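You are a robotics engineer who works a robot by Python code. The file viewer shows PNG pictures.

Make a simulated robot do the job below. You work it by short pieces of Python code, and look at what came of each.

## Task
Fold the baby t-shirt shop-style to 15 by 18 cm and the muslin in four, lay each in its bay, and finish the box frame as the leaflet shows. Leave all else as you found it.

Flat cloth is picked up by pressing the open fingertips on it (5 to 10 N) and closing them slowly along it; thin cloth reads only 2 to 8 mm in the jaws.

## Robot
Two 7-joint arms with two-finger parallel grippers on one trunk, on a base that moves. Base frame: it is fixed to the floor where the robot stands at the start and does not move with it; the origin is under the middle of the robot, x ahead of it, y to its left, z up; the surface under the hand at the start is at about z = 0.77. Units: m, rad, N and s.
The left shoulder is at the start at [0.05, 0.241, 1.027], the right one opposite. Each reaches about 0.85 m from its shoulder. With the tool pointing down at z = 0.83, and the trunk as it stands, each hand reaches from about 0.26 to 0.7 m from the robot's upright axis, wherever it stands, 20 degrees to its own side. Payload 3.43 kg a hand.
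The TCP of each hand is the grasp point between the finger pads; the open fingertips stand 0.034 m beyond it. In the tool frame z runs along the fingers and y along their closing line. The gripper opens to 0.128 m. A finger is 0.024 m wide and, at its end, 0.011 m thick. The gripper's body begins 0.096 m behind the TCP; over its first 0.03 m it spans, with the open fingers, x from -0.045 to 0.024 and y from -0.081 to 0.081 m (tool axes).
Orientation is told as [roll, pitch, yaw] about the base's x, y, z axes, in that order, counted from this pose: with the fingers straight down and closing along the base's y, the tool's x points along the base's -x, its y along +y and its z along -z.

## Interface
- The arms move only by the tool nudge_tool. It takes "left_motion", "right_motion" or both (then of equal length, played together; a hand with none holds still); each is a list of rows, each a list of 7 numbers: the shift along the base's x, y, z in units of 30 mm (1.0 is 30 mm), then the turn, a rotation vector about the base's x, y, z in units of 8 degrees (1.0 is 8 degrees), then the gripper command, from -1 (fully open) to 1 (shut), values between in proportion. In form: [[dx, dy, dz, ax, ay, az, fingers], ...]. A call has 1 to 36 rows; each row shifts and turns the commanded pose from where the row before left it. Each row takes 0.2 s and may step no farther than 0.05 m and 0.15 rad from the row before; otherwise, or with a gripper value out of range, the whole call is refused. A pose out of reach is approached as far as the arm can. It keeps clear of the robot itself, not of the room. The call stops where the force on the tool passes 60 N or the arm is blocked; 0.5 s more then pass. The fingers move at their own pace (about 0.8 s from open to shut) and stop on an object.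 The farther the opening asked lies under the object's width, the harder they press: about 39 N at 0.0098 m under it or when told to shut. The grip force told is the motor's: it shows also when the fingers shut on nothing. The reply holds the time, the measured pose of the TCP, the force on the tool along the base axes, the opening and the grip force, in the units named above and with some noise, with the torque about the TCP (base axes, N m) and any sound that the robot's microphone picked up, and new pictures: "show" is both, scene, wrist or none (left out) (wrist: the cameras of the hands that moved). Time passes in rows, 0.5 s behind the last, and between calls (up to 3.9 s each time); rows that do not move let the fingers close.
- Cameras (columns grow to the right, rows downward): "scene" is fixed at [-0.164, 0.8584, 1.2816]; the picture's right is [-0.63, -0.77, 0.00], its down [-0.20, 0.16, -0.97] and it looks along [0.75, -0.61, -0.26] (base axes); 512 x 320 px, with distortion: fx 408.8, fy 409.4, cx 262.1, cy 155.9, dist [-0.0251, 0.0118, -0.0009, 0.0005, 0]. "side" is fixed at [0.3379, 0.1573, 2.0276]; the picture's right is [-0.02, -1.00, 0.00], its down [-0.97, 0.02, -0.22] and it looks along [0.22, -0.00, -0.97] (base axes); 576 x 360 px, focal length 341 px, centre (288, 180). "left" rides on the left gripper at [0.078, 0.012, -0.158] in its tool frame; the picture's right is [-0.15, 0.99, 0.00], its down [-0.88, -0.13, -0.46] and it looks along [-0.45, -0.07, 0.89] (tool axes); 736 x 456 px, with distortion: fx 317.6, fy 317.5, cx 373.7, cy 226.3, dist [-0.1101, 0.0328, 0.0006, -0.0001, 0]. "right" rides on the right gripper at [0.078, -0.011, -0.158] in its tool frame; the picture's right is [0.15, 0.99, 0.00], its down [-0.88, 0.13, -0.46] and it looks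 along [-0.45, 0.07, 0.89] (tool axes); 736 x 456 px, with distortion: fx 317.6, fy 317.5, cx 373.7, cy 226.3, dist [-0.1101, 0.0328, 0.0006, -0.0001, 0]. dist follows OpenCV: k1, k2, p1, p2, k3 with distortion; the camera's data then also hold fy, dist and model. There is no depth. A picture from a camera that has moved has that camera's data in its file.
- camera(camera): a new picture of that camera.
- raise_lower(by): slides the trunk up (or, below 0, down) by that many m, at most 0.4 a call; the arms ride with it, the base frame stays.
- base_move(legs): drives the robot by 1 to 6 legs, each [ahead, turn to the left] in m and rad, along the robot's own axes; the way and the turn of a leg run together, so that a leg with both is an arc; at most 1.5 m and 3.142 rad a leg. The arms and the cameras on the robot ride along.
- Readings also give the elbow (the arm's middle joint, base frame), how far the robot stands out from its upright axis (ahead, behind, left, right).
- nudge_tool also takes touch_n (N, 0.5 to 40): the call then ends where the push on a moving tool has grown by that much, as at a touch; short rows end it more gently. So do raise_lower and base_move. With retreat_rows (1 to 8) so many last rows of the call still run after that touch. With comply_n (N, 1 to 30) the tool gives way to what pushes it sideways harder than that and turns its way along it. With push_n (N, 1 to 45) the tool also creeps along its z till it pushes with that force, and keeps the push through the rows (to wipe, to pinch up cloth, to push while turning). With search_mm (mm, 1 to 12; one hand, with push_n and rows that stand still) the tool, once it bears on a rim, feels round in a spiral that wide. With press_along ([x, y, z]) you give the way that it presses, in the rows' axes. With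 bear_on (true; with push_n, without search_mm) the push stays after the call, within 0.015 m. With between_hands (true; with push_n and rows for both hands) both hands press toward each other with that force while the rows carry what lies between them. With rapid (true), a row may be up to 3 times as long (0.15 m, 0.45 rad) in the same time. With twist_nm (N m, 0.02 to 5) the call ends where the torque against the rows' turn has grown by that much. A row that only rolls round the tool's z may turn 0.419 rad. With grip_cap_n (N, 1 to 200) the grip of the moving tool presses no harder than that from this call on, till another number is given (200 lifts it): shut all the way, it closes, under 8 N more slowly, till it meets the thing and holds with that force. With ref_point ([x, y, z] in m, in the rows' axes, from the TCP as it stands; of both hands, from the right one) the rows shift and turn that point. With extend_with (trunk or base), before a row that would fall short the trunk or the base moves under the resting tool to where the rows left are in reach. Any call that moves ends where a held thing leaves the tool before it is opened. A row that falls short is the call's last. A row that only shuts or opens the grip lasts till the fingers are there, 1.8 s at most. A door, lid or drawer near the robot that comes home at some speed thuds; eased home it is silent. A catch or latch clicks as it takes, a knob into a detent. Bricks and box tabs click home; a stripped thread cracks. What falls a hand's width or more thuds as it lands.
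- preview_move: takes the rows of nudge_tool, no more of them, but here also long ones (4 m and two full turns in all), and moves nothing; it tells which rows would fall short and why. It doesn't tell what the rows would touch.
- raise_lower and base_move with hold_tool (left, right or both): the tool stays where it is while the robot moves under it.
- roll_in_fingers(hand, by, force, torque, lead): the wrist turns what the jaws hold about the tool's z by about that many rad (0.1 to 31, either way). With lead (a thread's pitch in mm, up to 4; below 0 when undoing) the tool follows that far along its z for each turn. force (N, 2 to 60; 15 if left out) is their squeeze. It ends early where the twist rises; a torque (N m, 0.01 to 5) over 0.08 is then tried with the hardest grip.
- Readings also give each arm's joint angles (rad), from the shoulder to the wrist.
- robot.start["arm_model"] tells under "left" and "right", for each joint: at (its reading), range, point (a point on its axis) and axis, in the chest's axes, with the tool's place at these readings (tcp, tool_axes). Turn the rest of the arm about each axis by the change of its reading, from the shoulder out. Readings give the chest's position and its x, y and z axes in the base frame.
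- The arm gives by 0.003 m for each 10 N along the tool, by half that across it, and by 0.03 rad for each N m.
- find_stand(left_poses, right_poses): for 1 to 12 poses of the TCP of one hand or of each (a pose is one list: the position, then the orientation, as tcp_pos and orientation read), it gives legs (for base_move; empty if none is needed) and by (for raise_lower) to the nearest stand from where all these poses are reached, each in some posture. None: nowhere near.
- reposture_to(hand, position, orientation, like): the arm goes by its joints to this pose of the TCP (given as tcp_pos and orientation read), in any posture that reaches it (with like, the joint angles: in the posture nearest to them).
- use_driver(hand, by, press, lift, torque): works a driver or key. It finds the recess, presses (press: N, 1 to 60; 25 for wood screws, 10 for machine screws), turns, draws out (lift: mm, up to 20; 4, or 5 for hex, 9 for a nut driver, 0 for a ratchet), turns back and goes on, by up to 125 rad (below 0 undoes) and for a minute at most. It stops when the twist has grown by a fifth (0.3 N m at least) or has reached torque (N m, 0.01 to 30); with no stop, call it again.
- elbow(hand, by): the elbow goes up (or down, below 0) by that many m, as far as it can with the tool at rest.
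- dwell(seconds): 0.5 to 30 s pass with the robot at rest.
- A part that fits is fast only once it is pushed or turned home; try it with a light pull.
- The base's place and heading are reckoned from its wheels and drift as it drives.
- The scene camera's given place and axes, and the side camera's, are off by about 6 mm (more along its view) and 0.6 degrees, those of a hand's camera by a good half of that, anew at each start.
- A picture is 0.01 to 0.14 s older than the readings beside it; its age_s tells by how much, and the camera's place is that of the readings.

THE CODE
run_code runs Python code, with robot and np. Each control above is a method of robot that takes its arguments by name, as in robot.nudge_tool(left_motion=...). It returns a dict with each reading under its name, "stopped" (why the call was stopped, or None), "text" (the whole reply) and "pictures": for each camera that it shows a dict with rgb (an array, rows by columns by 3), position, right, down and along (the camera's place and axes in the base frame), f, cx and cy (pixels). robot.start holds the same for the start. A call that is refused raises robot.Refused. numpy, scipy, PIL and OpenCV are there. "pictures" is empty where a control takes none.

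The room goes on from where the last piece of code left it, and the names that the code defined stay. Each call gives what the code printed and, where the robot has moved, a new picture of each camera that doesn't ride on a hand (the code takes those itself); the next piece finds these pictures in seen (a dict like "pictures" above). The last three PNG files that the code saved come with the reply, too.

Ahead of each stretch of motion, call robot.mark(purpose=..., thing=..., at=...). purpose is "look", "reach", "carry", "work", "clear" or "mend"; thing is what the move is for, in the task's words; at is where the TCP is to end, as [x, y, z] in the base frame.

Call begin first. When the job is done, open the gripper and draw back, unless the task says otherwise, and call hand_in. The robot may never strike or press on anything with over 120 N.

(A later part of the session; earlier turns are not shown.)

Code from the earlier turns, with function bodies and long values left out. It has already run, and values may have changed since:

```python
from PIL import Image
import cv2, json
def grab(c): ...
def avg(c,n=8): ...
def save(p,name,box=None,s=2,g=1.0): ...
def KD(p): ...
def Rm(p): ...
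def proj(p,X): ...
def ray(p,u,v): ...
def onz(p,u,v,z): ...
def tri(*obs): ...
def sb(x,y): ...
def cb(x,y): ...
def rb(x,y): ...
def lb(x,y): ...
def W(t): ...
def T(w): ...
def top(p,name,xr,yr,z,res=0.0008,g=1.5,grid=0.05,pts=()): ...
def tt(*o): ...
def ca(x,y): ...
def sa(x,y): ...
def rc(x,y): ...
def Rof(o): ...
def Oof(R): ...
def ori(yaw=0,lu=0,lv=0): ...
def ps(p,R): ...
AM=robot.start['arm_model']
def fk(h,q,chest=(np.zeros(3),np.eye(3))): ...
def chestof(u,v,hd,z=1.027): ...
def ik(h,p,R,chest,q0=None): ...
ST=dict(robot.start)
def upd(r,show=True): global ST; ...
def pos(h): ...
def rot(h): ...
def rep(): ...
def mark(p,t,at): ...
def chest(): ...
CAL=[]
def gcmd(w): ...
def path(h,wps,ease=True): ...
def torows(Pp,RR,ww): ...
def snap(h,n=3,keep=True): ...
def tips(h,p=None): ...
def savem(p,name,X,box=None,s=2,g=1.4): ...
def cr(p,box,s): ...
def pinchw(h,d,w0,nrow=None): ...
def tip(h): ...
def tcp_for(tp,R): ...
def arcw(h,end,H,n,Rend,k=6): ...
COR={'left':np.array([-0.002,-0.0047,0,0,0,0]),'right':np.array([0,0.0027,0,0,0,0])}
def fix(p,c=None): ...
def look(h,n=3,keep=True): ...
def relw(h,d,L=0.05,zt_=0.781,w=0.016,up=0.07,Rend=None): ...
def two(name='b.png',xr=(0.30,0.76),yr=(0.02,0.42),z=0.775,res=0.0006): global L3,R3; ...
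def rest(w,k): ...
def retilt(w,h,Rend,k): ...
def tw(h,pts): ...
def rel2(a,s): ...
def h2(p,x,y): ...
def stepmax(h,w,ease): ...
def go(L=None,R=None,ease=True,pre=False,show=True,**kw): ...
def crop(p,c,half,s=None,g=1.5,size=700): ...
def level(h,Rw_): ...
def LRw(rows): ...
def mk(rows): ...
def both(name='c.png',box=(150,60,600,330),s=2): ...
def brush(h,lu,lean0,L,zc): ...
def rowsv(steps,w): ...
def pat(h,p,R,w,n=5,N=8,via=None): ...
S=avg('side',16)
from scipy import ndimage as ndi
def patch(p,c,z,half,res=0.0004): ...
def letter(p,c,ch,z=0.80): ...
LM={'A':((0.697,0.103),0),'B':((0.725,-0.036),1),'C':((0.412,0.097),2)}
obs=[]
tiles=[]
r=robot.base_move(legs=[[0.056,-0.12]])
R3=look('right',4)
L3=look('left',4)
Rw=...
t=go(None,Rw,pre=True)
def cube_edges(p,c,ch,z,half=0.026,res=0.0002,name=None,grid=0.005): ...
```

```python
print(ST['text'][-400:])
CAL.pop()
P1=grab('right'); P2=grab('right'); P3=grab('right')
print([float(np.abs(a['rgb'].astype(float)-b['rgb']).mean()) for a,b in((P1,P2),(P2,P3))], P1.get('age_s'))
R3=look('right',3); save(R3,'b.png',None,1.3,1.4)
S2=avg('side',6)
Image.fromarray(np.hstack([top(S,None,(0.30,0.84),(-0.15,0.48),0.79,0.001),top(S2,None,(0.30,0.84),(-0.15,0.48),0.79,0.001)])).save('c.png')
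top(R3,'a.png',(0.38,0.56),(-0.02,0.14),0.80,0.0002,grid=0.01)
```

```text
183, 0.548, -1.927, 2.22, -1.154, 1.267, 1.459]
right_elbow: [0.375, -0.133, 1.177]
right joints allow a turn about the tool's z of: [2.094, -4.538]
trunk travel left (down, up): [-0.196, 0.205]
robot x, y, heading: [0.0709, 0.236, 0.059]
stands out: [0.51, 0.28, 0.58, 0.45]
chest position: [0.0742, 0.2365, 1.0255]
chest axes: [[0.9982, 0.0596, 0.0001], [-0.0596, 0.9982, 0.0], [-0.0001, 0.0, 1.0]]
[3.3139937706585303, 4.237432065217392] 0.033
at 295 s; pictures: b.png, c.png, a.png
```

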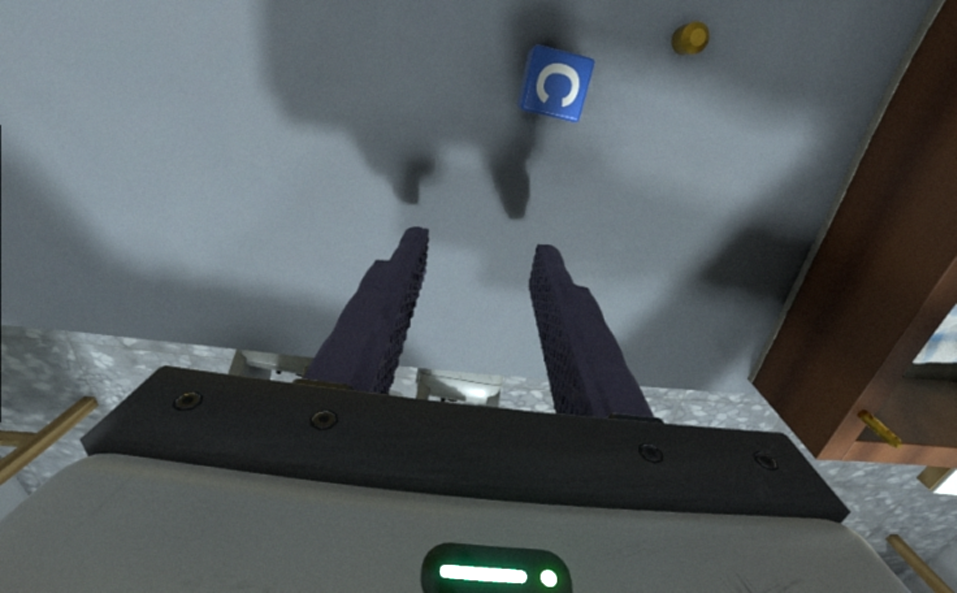

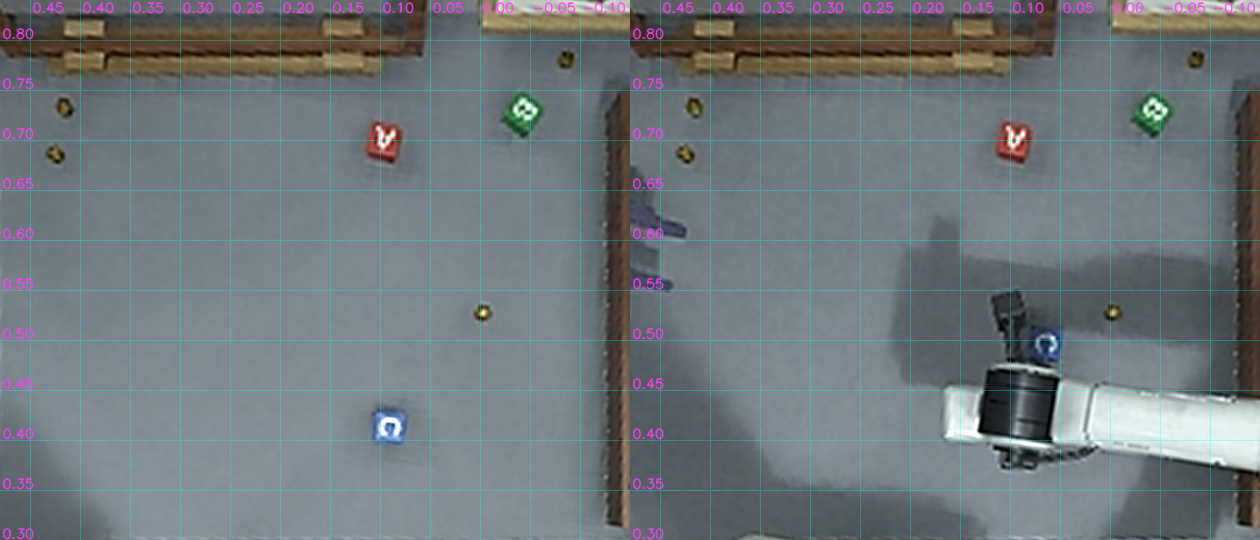

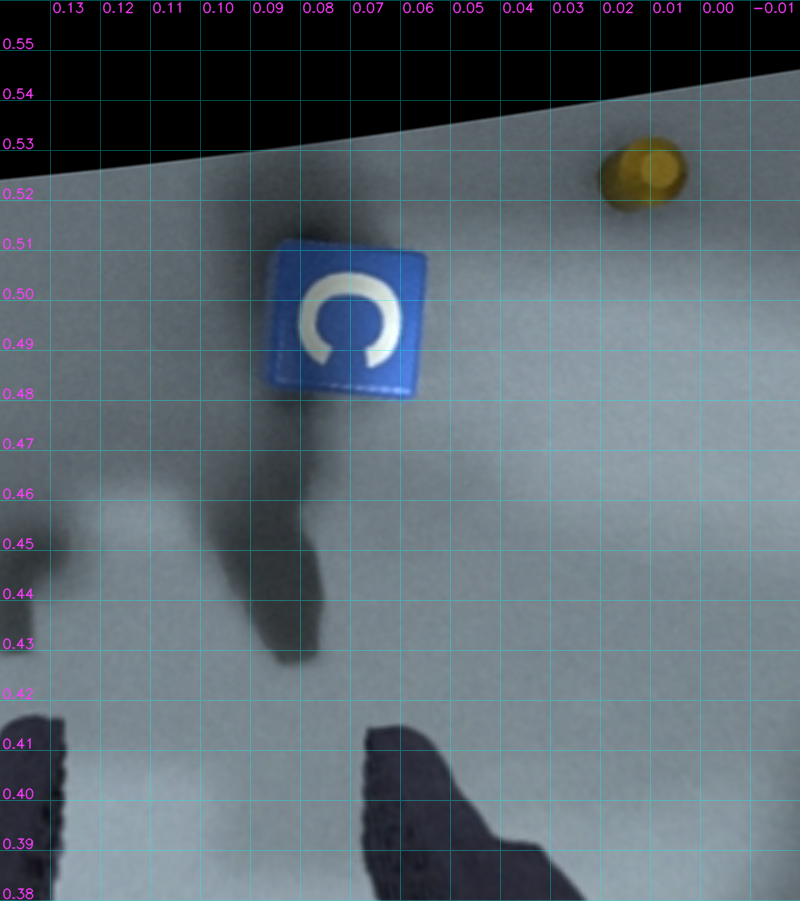

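```python
Rc=ori(-185.5,0,0)
Rw=tw('right',[(5,(0.488,0.073,0.823),Rc,0.05),(7,(0.4965,0.0705,0.812),Rc,0.05)])
mark('reach','blue block C',tcp_for((0.4965,0.0705,0.788),Rc)); go(None,Rw)
R3=look('right',3); save(R3,'b.png',(240,100,500,300),3,1.5)
top(R3,'a.png',(0.46,0.535),(0.03,0.11),0.80,0.0001,grid=0.005)
```

```text
t 297.1 stopped: None chest [0.108 0.223 1.025] hd -4.9
  left [0.5669 0.436  0.913 ] z [-0.05 -0.43 -0.9 ] y [-0.96  0.27 -0.08] F [ 0.4  0.1 -1.5] M [-0.15  0.02  0.05] w 0.0396 g 0.1 q [ 2.06  1.11 -1.88  1.75 -0.96  1.42 -1.17]
  right [0.4972 0.0694 0.846 ] z [-0.01 -0.   -1.  ] y [-0.1  -0.99  0.  ] F [-1.5  0.9  1. ] M [-0.11 -0.25  0.02] w 0.0515 g 0.1 q [ 2.1   0.56 -2.    1.94 -1.19  1.3   1.25]
  | right joints allow a turn about the tool's z of: [2.094, -4.363]
at 297 s; pictures: scene, side, b.png, a.png
```

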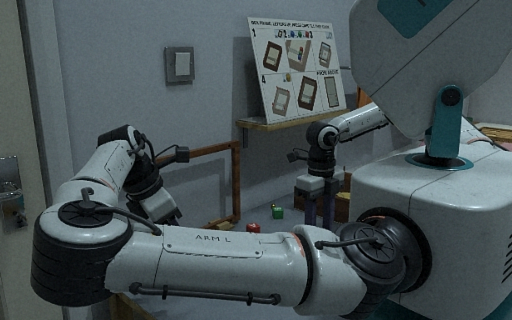

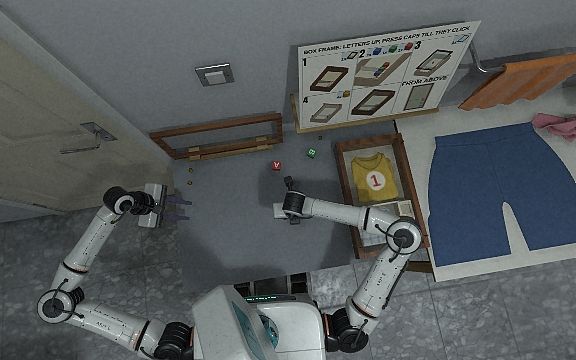

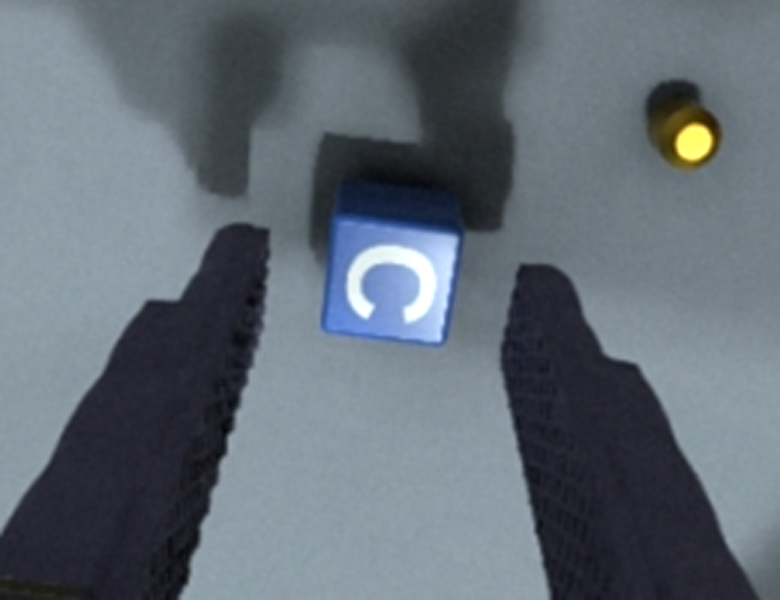

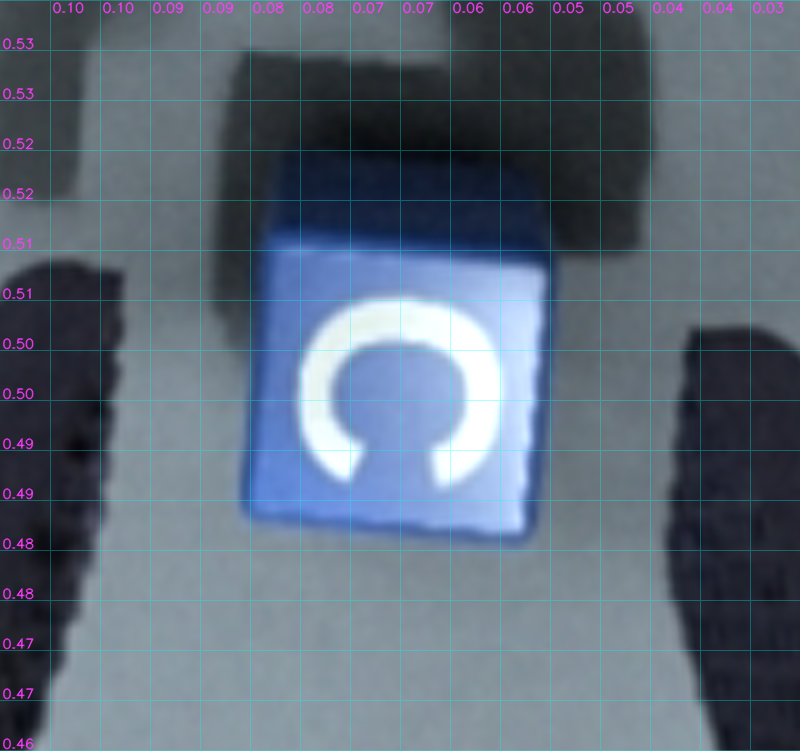

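```python
Rw=tw('right',[(4,(0.4963,0.0702,0.789),Rc,0.042),(7,(0.4963,0.0702,0.789),Rc,0.0)])
go(None,Rw); 
G1=look('right',3); zg=tip('right')[2]; print(tip('right'))
top(G1,'b.png',(0.46,0.535),(0.03,0.11),0.80,0.0001,grid=0.005)
if 0.026<ST['right_grip_width']<0.032:
    Rq=ori(-90,0,0)
    Rw=tw('right',[(3,(0.494,0.065,0.835),ori(-183,0,0),0.0),(7,(0.46,-0.06,0.908),ori(-155,0,0),0.0),(13,(0.385,-0.27,0.908),ori(-105,0,0),0.0),(18,(0.359,-0.328,0.875),Rq,0.0)])
    t=go(None,Rw,pre=True)
    if 'every row' in t:
        mark('carry','blue block C',tcp_for((0.359,-0.328,0.84),Rq)); go(None,Rw)
        R3=look('right',3); save(R3,'c.png',(240,100,500,300),3,1.5)
        zt=tip('right')[2]+0.80-zg; print(tip('right'),zt)
        Image.fromarray(np.hstack([top(R3,None,(0.32,0.43),(-0.36,-0.29),z,0.000125,grid=0.01) for z in (zt,0.826)])).save('a.png')
```

```text
t 299.1 stopped: None chest [0.108 0.223 1.025] hd -4.9
  left [0.5668 0.4361 0.9129] z [-0.05 -0.43 -0.9 ] y [-0.96  0.27 -0.08] F [ 0.3  0.3 -1.5] M [-0.18  0.03  0.04] w 0.0396 g 0.0 q [ 2.06  1.11 -1.88  1.75 -0.96  1.42 -1.17]
  right [0.4958 0.071  0.823 ] z [ 0.  0. -1.] y [-0.09 -1.   -0.  ] F [0.2 0.5 1.7] M [-0.17  0.13 -0.06] w 0.0288 g 38.9 q [ 2.06  0.55 -2.03  1.97 -1.24  1.25  1.27]
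  | right joints allow a turn about the tool's z of: [2.094, -4.363]
[0.49592095 0.07112922 0.78900049]
preview (21 rows): right hand would fall short: row 16, 17, 18, 19, 20 (row 16: joint 1, 6 at its end (1 is at the shoulder); short by 0.012 m and 0.052 rad; another posture of the arm reaches the last pose; with extend_with the robot looks for a place from which the rows are in reach)
at 299 s; pictures: scene, side, b.png
```

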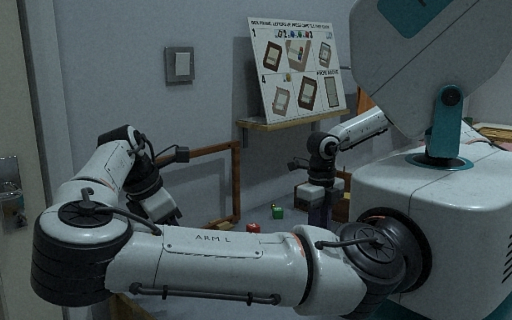

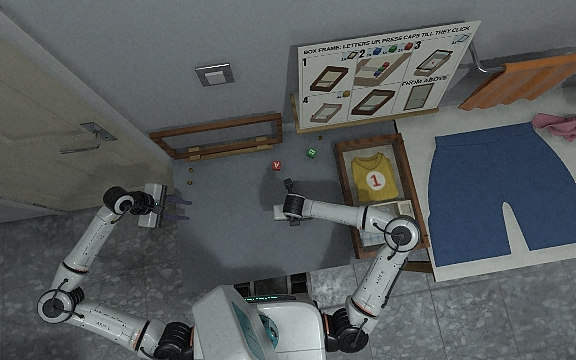

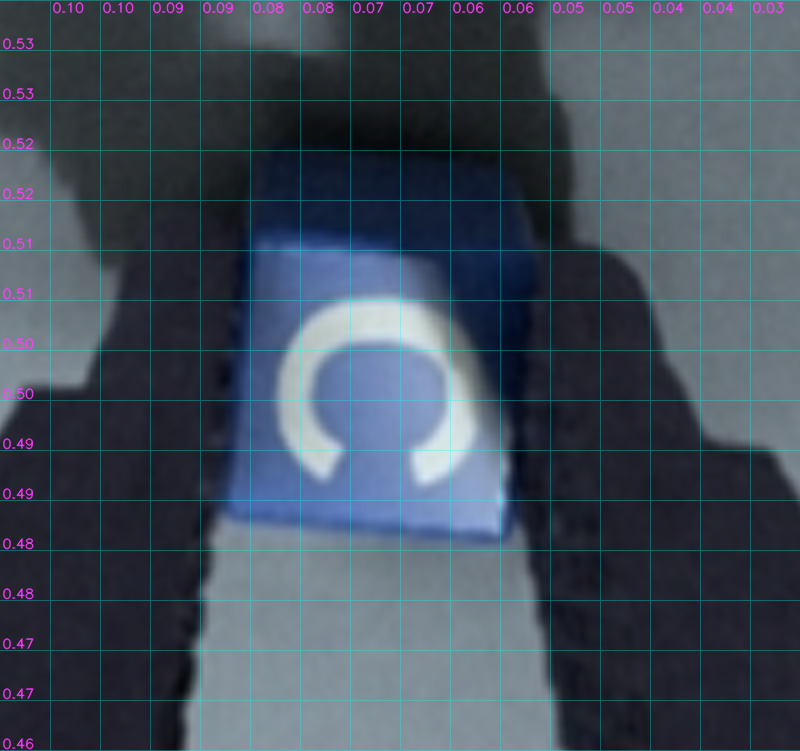

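```python
Rq=ori(-90,0,0)
mark('carry','blue block C',tcp_for((0.359,-0.328,0.84),Rq))
r=robot.raise_lower(by=0.10); upd(r)
Rw=tw('right',[(4,(0.46,-0.05,0.908),ori(-160,0,0),0.0),(11,(0.385,-0.27,0.905),ori(-105,0,0),0.0),(16,(0.359,-0.328,0.875),Rq,0.0)])
t=go(None,Rw,pre=True)
if 'every row' in t:
    go(None,Rw)
    R3=look('right',3); save(R3,'c.png',(240,100,500,300),3,1.5)
    zt=tip('right')[2]+0.80-zg; print(tip('right'),zt)
    Image.fromarray(np.hstack([top(R3,None,(0.32,0.43),(-0.36,-0.29),z,0.000125,grid=0.01) for z in (zt,0.826)])).save('a.png')
```

```text
t 300.9 stopped: None chest [0.108 0.223 1.124] hd -4.9
  left [0.5668 0.4361 1.0119] z [-0.05 -0.43 -0.9 ] y [-0.96  0.27 -0.08] F [-2.2 -1.1 -1. ] M [ 0.03 -0.48  0.18] w 0.0396 g 0.0 q [ 2.06  1.11 -1.88  1.75 -0.96  1.42 -1.17]
  right [0.4958 0.0711 0.9226] z [ 0.  0. -1.] y [-0.09 -1.   -0.  ] F [-0.6 -0.   0.7] M [ 0.13 -0.08 -0.05] w 0.0288 g 38.1 q [ 2.07  0.55 -2.04  1.97 -1.24  1.24  1.27]
preview (18 rows): every row is in reach
t 305.0 stopped: None chest [0.108 0.223 1.125] hd -4.9
  left [0.5667 0.4362 1.0127] z [-0.05 -0.43 -0.9 ] y [-0.96  0.27 -0.08] F [-2.9 -0.5 -1.3] M [-0.06 -0.67  0.29] w 0.0396 g 0.0 q [ 2.06  1.11 -1.88  1.75 -0.96  1.42 -1.17]
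  right [ 0.3586 -0.3284  0.91  ] z [ 0.  0. -1.] y [ 1.   -0.01  0.  ] F [1.1 0.4 0.3] M [-0.13  0.36 -0.07] w 0.0288 g 37.9 q [ 2.24  1.84 -2.03  1.93 -1.66  1.8  -1.52]
  | right joints allow a turn about the tool's z of: [4.538, -1.396]
[ 0.35871659 -0.32834543  0.87600014] 0.8869996430015767
at 305 s; pictures: scene, side, c.png, a.png
```

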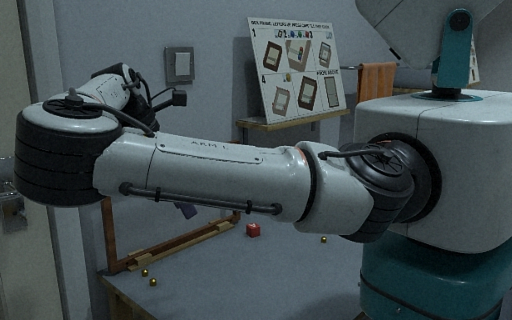

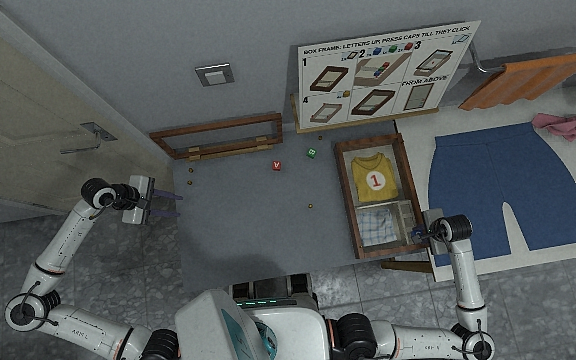

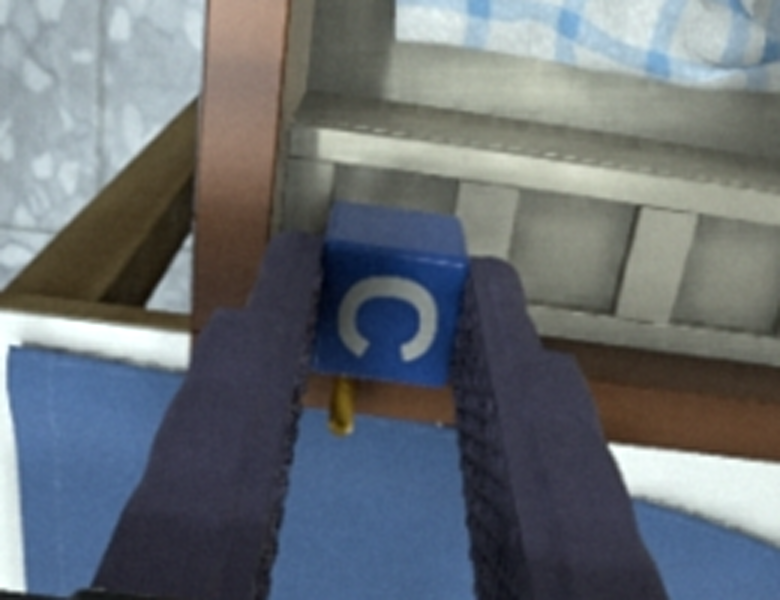

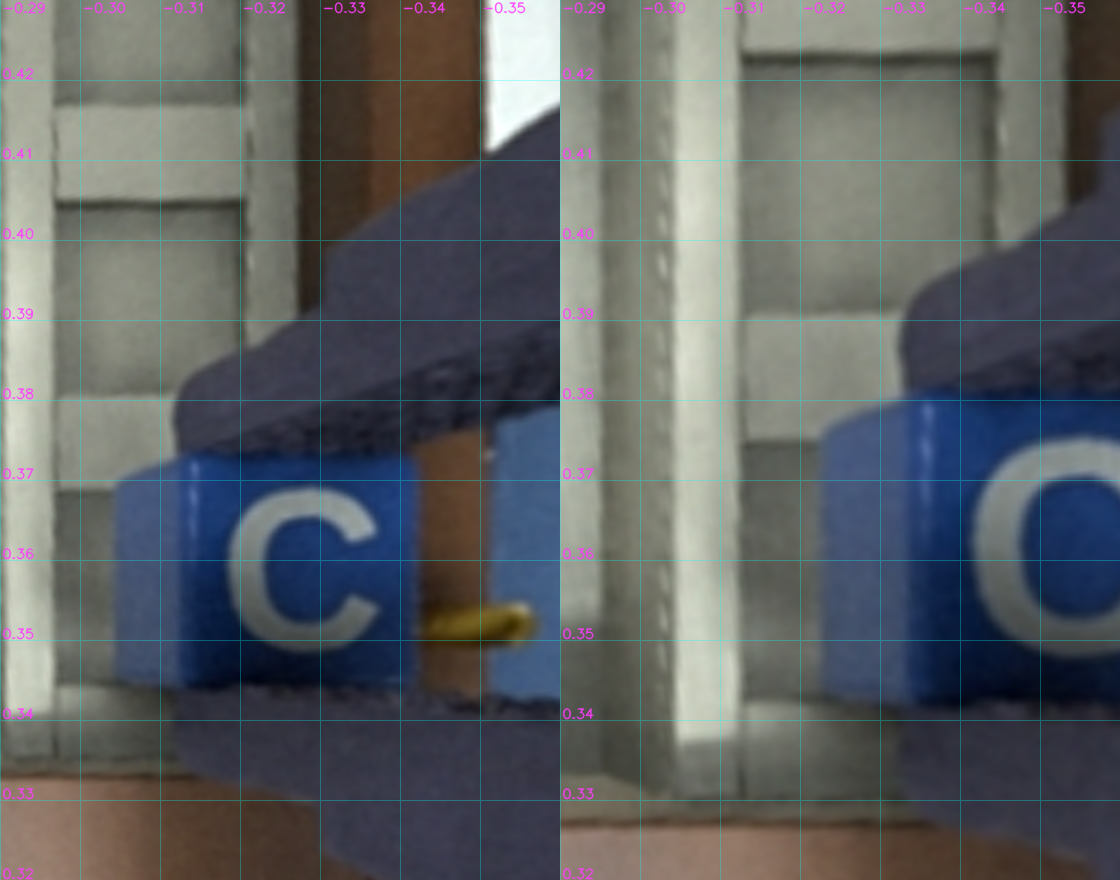

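```python
a=tip('right')
Rw=tw('right',[(4,(a[0]+0.0001,a[1]-0.0012,0.855),Rq,0.0),(12,(a[0]+0.0001,a[1]-0.0012,0.835),Rq,0.0)])
go(None,Rw,touch_n=6); print(tip('right'))
R3=look('right',3); save(R3,'c.png',(240,100,500,300),3,1.6)
```

```text
t 307.9 stopped: stopped in row 12 (right hand): the force on the tool changed by as much as was asked; the commanded pose now lies on the row's line, as far along as the tool got chest [0.108 0.223 1.125] hd -4.9
  left [0.5667 0.4362 1.0126] z [-0.05 -0.43 -0.9 ] y [-0.96  0.27 -0.08] F [-3.4  0.4 -1.5] M [-0.22 -0.78  0.33] w 0.0396 g 0.1 q [ 2.06  1.11 -1.88  1.75 -0.96  1.42 -1.17]
  right [ 0.3595 -0.3293  0.872 ] z [ 0. -0. -1.] y [ 1. -0.  0.] F [0.7 0.3 3.8] M [-0.11  0.1   0.05] w 0.0288 g 38.8 q [ 2.17  1.85 -2.09  1.93 -1.7   1.68 -1.54]
  | right joints allow a turn about the tool's z of: [4.538, -1.396] | stopped in row 12 (right hand): the force on the tool changed by as much as was asked; the commanded pose now lies on the row's line, as far along as the tool got
[ 0.35959015 -0.32934893  0.83800007]
at 308 s; pictures: scene, side, c.png
```

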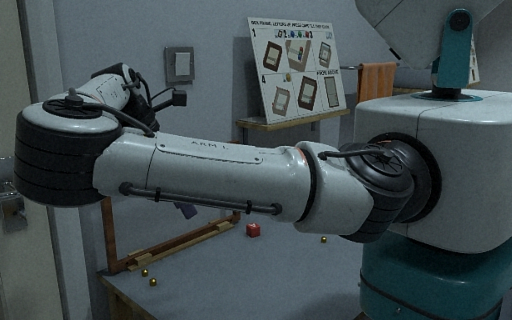

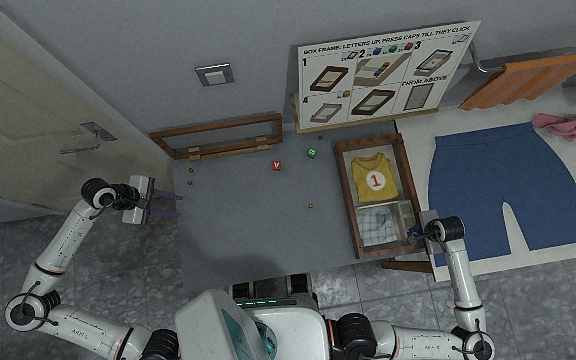

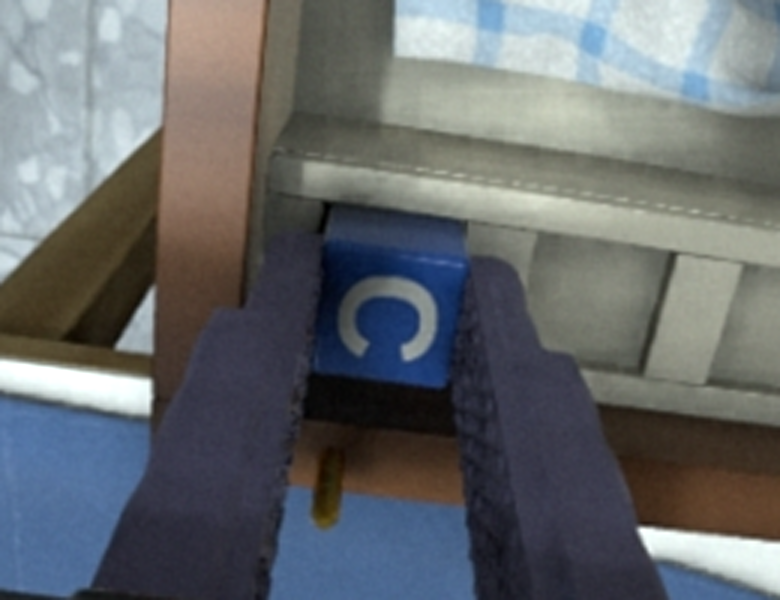

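```python
def oril(yaw,lean):
    d=np.radians(180+yaw); return ori(yaw,lean*np.cos(d),lean*np.sin(d))
a=tip('right')
Rw=tw('right',[(1,a,Rq,0.034),(3,a+[0,0,0.001],Rq,0.034),(6,a+[0.0005,0,0.04],Rq,0.034)])
mark('clear','blue block C',Rw[-1][1]); go(None,Rw,show=False)
R3=look('right',2); save(R3,'c.png',(240,100,500,300),3,1.6)
RB=oril(-213,35); dB=np.array([np.cos(np.radians(-33)),np.sin(np.radians(-33)),0])
cB=np.array([0.728,-0.039,0.0]); pB=cB+0.005*dB+[0,0,0.788]
Rw=tw('right',[(7,(0.45,-0.19,0.915),oril(-130,8),0.04),(14,(0.60,-0.03,0.89),oril(-185,26),0.05),(20,pB-0.04*dB+[0,0,0.04],RB,0.05)])
t=go(None,Rw,pre=True)
if 'every row' in t:
    mark('reach','green block B',tcp_for(pB,RB)); go(None,Rw)
    R3=look('right',3); save(R3,'b.png',None,1.3,1.4)
    top(R3,'a.png',(0.69,0.77),(-0.08,0.0),0.80,0.0001,grid=0.01)
```

```text
preview (22 rows): every row is in reach
t 314.4 stopped: None chest [0.108 0.223 1.125] hd -4.9
  left [0.5667 0.4361 1.0127] z [-0.05 -0.43 -0.9 ] y [-0.96  0.27 -0.08] F [-2.3  0.5 -0.9] M [-0.17 -0.57  0.24] w 0.0396 g 0.0 q [ 2.06  1.11 -1.88  1.75 -0.96  1.42 -1.17]
  right [ 0.6822 -0.0097  0.8554] z [ 0.49 -0.31 -0.82] y [-0.54 -0.84 -0.  ] F [ 1.4 -0.8 -0.2] M [-0.    0.46  0.1 ] w 0.0508 g 0.0 q [ 1.77  0.44 -2.09  1.64 -2.06  1.23  1.86]
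  | right joints allow a turn about the tool's z of: [1.222, -4.887]
at 314 s; pictures: scene, side, c.png, b.png, a.png
```

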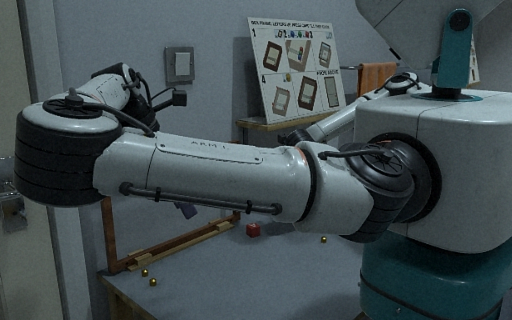

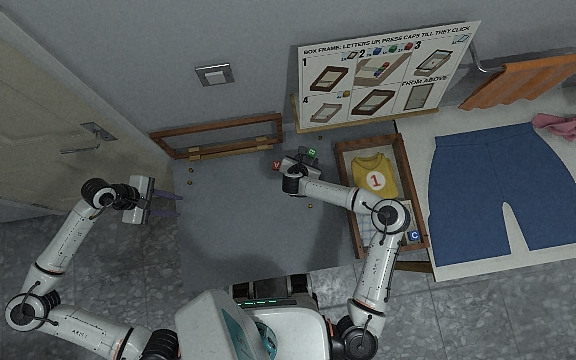

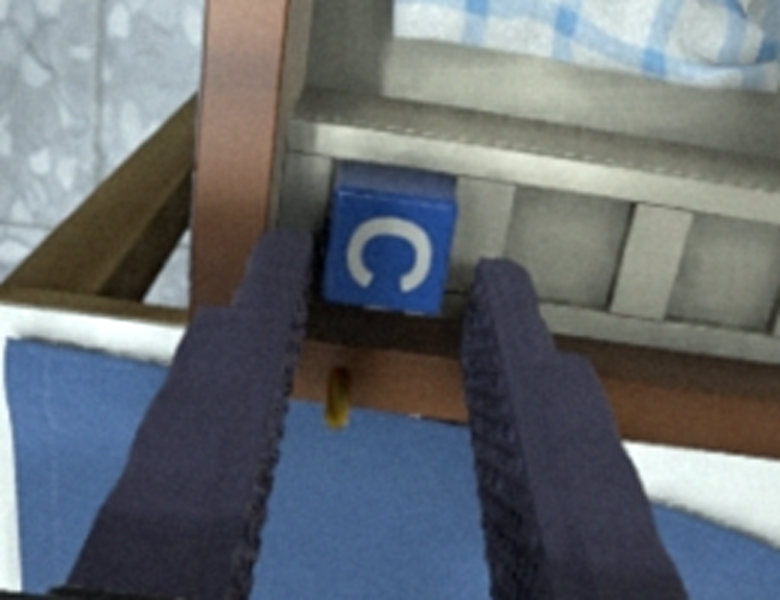

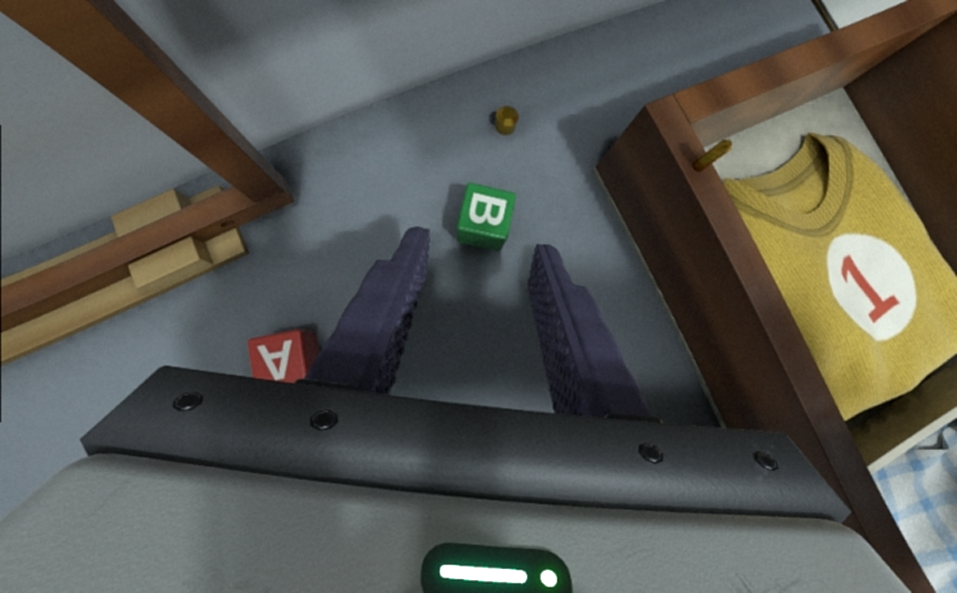

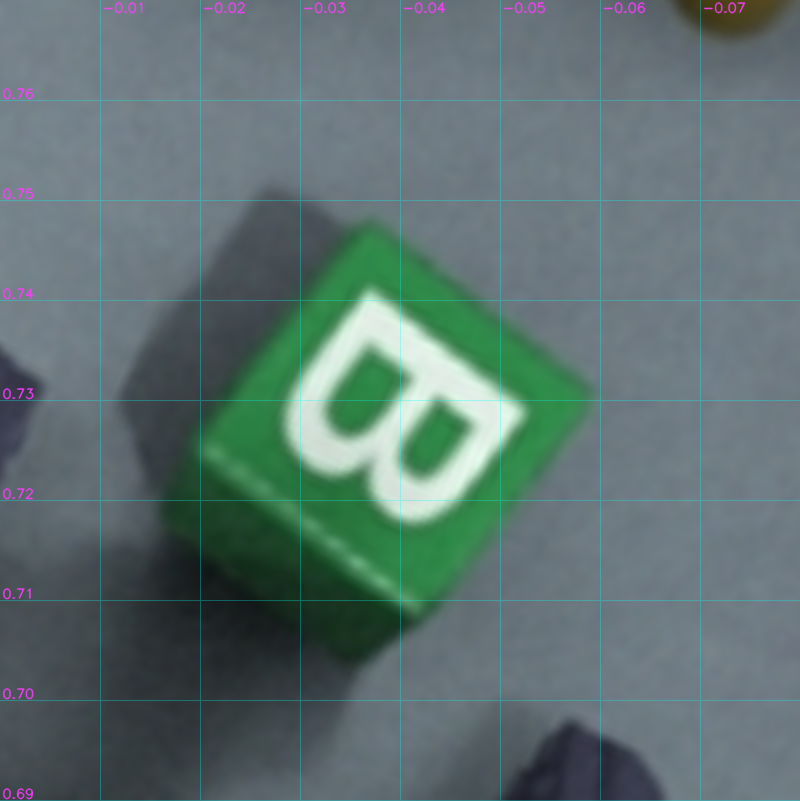

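```python
RB=oril(-217.6,35); dB=np.array([np.cos(np.radians(-37.6)),np.sin(np.radians(-37.6)),0])
cB=np.array([0.7281,-0.0395,0.0]); pB=cB+0.005*dB+[0,0,0.788]
Rw=tw('right',[(3,pB-0.012*dB+[0,0,0.017],RB,0.048),(6,pB,RB,0.042),(9,pB,RB,0.0)])
go(None,Rw)
G1=look('right',3); zg=tip('right')[2]; print(tip('right'))
top(G1,'b.png',(0.69,0.77),(-0.08,0.0),0.80,0.0001,grid=0.01)
if 0.026<ST['right_grip_width']<0.032:
    Rq=oril(-90,35)
    Rw=tw('right',[(4,pB-0.04*dB+[0,0,0.035],RB,0.0),(10,(0.59,-0.05,0.903),oril(-185,35),0.0),(17,(0.45,-0.24,0.91),oril(-118,35),0.0),(22,(0.4073,-0.3238,0.875),Rq,0.0)])
    t=go(None,Rw,pre=True)
    if 'every row' in t:
        mark('carry','green block B',tcp_for((0.4073,-0.3238,0.837),Rq)); go(None,Rw)
        R3=look('right',3); save(R3,'c.png',(240,100,500,300),3,1.5)
        zt=tip('right')[2]+0.80-zg; print(tip('right'),zt)
        Image.fromarray(np.hstack([top(R3,None,(0.37,0.48),(-0.36,-0.29),z,0.000125,grid=0.01) for z in (zt,0.826)])).save('a.png')
```

```text
t 317.3 stopped: None chest [0.108 0.223 1.125] hd -4.9
  left [0.5667 0.4361 1.0127] z [-0.05 -0.43 -0.9 ] y [-0.96  0.27 -0.08] F [-2.4  0.6 -0.9] M [-0.17 -0.57  0.24] w 0.0396 g 0.1 q [ 2.06  1.11 -1.88  1.75 -0.96  1.42 -1.17]
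  right [ 0.7162 -0.0309  0.8166] z [ 0.45 -0.35 -0.82] y [-0.61 -0.79  0.  ] F [ 1.5 -0.2  0.8] M [-0.18  0.38  0.02] w 0.0288 g 38.3 q [ 1.66  0.38 -2.09  1.4  -2.06  1.18  1.82]
  | right joints allow a turn about the tool's z of: [1.745, -4.887]
[ 0.73156636 -0.04279968  0.78867366]
preview (28 rows): every row is in reach
t 323.3 stopped: None chest [0.108 0.223 1.125] hd -4.9
  left [0.5668 0.436  1.0127] z [-0.05 -0.43 -0.9 ] y [-0.96  0.27 -0.08] F [-4.6 -0.6 -1.4] M [-0.19 -0.8   0.49] w 0.0396 g 0.0 q [ 2.06  1.11 -1.88  1.75 -0.96  1.42 -1.17]
  right [ 0.4077 -0.3428  0.9027] z [-0.    0.58 -0.82] y [ 1. -0. -0.] F [0.7 1.9 2. ] M [-0.43  0.05  0.12] w 0.0288 g 38.9 q [ 2.02  1.51 -2.17  1.15 -0.93  1.72 -2.01]
  | right joints allow a turn about the tool's z of: [4.887, -0.873]
[ 0.40765134 -0.32319755  0.87494939] 0.8862757283722978
at 323 s; pictures: scene, side, b.png, c.png, a.png
```

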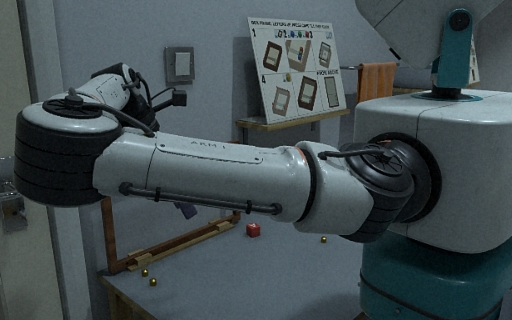

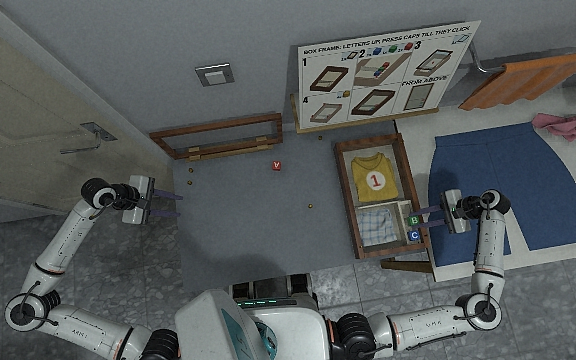

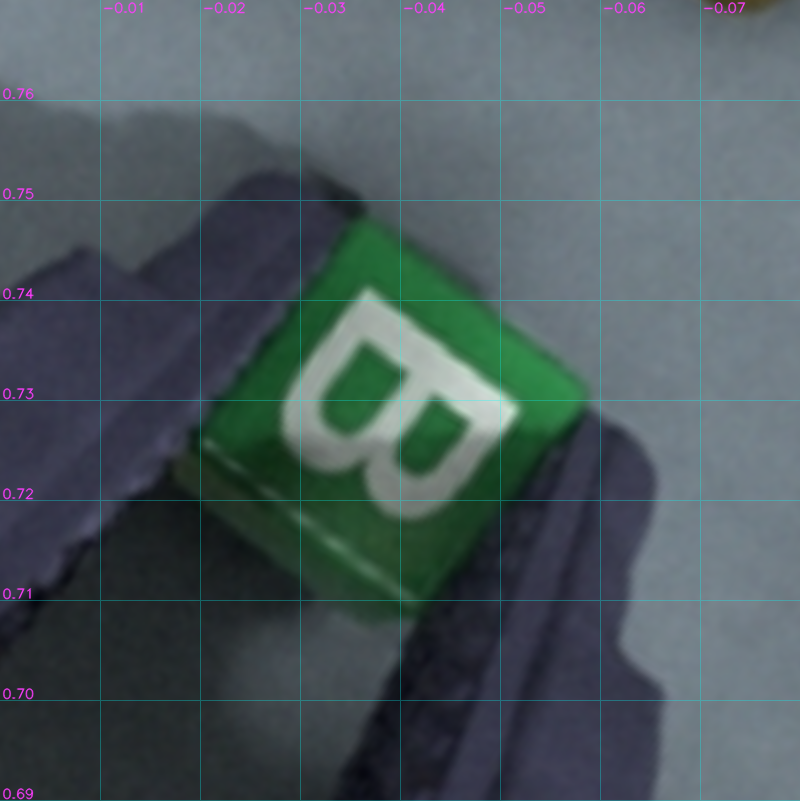

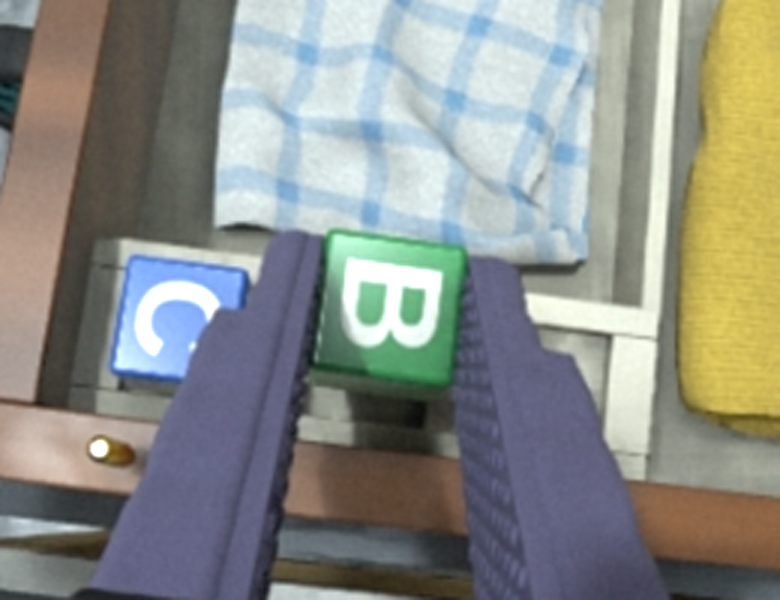

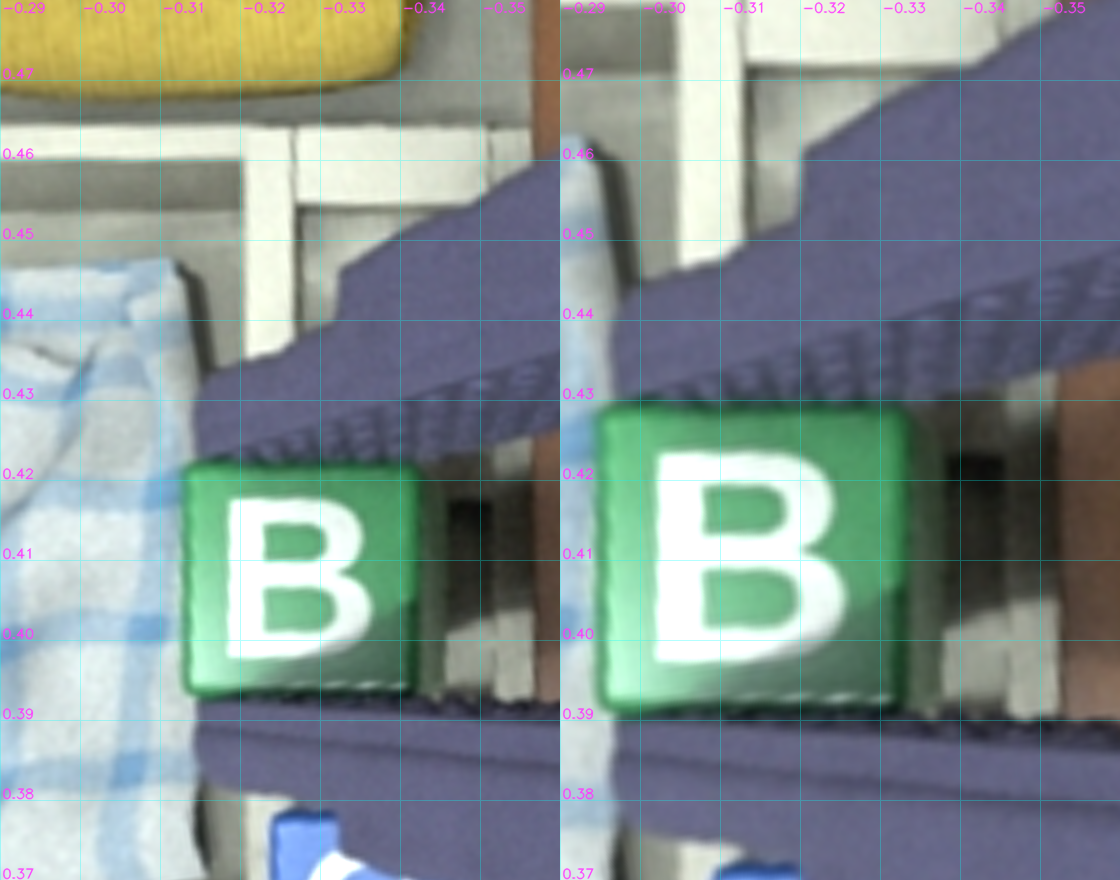

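```python
a=tip('right'); b=a+[-0.0006,-0.0016,0]
Rw=tw('right',[(4,(b[0],b[1],0.855),Rq,0.0),(12,(b[0],b[1],0.834),Rq,0.0)])
go(None,Rw,touch_n=6); print(tip('right'))
R3=look('right',3); save(R3,'c.png',(240,100,500,300),3,1.6)
# preview of the way to A and back, for both ways of ending with the letter upright
for nm,y0,y1 in(('pick -105',-105,-270),('pick -285',-285,-90)):
    for p_,y in(((0.699,0.101,0.789),y0),((0.4557,-0.329,0.838),y1)):
        R_=ori(y,0,0); q,e,er,el=ik('right',tcp_for(p_,R_),R_,chest(),np.r_[ST['right_joint angles'][:6],np.radians(-y-140)]); print(nm,q.round(2),round(e,4),round(er,3),el.round(2))
print(AM['right']['range'])
```

```text
t 326.3 stopped: stopped in row 12 (right hand): the force on the tool changed by as much as was asked; the commanded pose now lies on the row's line, as far along as the tool got chest [0.108 0.223 1.125] hd -4.9
  left [0.5667 0.4362 1.0126] z [-0.05 -0.43 -0.9 ] y [-0.96  0.27 -0.08] F [-3.3 -1.3 -1.6] M [-0.15 -0.53  0.36] w 0.0396 g 0.2 q [ 2.06  1.11 -1.88  1.75 -0.96  1.42 -1.17]
  right [ 0.4071 -0.3445  0.8656] z [ 0.    0.57 -0.82] y [ 1. -0.  0.] F [-0.6  0.3  3.5] M [-0.39 -0.11  0.15] w 0.0288 g 38.7 q [ 1.92  1.49 -2.2   1.14 -0.88  1.62 -2.09]
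  | right joints allow a turn about the tool's z of: [5.061, -0.873] | stopped in row 12 (right hand): the force on the tool changed by as much as was asked; the commanded pose now lies on the row's line, as far along as the tool got
[ 0.40726887 -0.32503118  0.83771285]
pick -105 [ 1.65  0.03 -2.1   0.79 -1.13  1.27 -0.73] 0.0 0.0 [ 0.45 -0.04  1.14]
pick -105 [ 2.04  1.48 -2.14  1.65 -1.54  1.47  1.64] 0.0 0.0 [ 0.16 -0.33  1.14]
pick -285 [ 1.65  0.03 -2.1   0.79 -1.13  1.27  2.41] 0.0 0.0 [ 0.45 -0.04  1.14]
pick -285 [ 2.04  1.48 -2.14  1.65 -1.54  1.47 -1.5 ] 0.0 0.0 [ 0.16 -0.33  1.14]
[[-1.15192, 2.96706], [-0.40143, 2.56563], [-2.56563, 2.56563], [0.03491, 2.51327], [-2.86234, 2.86234], [-2.00713, 2.00713], [-3.00197, 3.00197]]
at 326 s; pictures: scene, side, c.png
```

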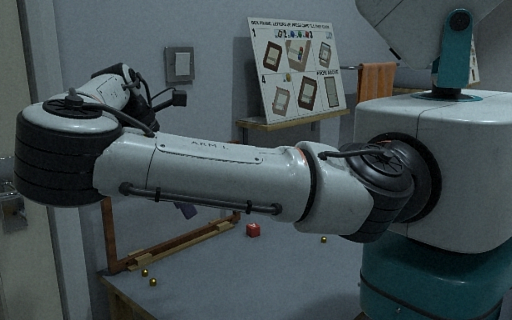

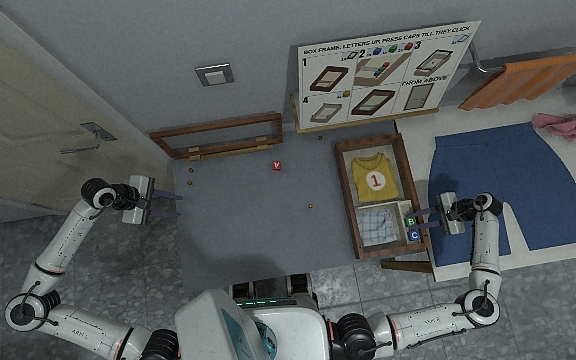

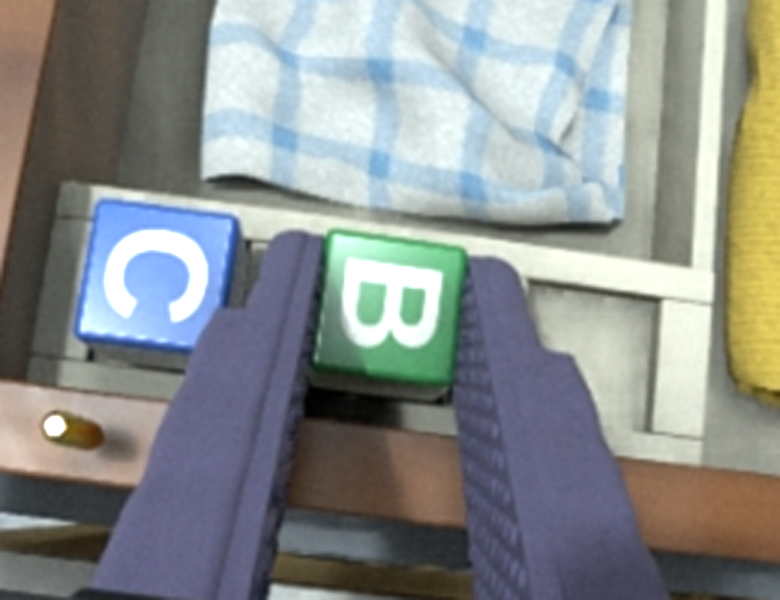

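```python
a=tip('right')
RA=ori(-104,0,0); cA=np.array([0.699,0.1005,0])
Rw=tw('right',[(1,a,Rq,0.034),(3,a+[0,0,0.001],Rq,0.034),(6,a+[0,0,0.035],Rq,0.034),(10,(0.44,-0.25,0.90),oril(-92,22),0.04),(17,(0.58,0.0,0.89),oril(-100,5),0.05),(21,(0.67,0.092,0.85),RA,0.05),(25,cA+[0,0,0.815],RA,0.05)])
t=go(None,Rw,pre=True)
if 'every row' in t:
    mark('reach','red block A',tcp_for(cA+[0,0,0.789],RA)); go(None,Rw)
    R3=look('right',3); save(R3,'b.png',None,1.3,1.4)
    top(R3,'a.png',(0.66,0.74),(0.06,0.14),0.80,0.0001,grid=0.01)
```

```text
preview (25 rows): every row is in reach
t 331.6 stopped: None chest [0.108 0.223 1.125] hd -4.9
  left [0.5668 0.4361 1.0126] z [-0.05 -0.43 -0.9 ] y [-0.96  0.27 -0.08] F [-2.9 -0.1 -1.5] M [-0.21 -0.48  0.41] w 0.0396 g 0.0 q [ 2.06  1.11 -1.87  1.75 -0.96  1.42 -1.17]
  right [0.6993 0.0999 0.8486] z [-0.01 -0.   -1.  ] y [ 0.97 -0.24 -0.  ] F [-0.1 -1.   0.9] M [ 0.06 -0.04  0.  ] w 0.049 g 0.0 q [ 1.65  0.07 -1.95  0.79 -1.25  1.37 -0.74]
  | right joints allow a turn about the tool's z of: [3.84, -2.269]
at 332 s; pictures: scene, side, b.png, a.png
```

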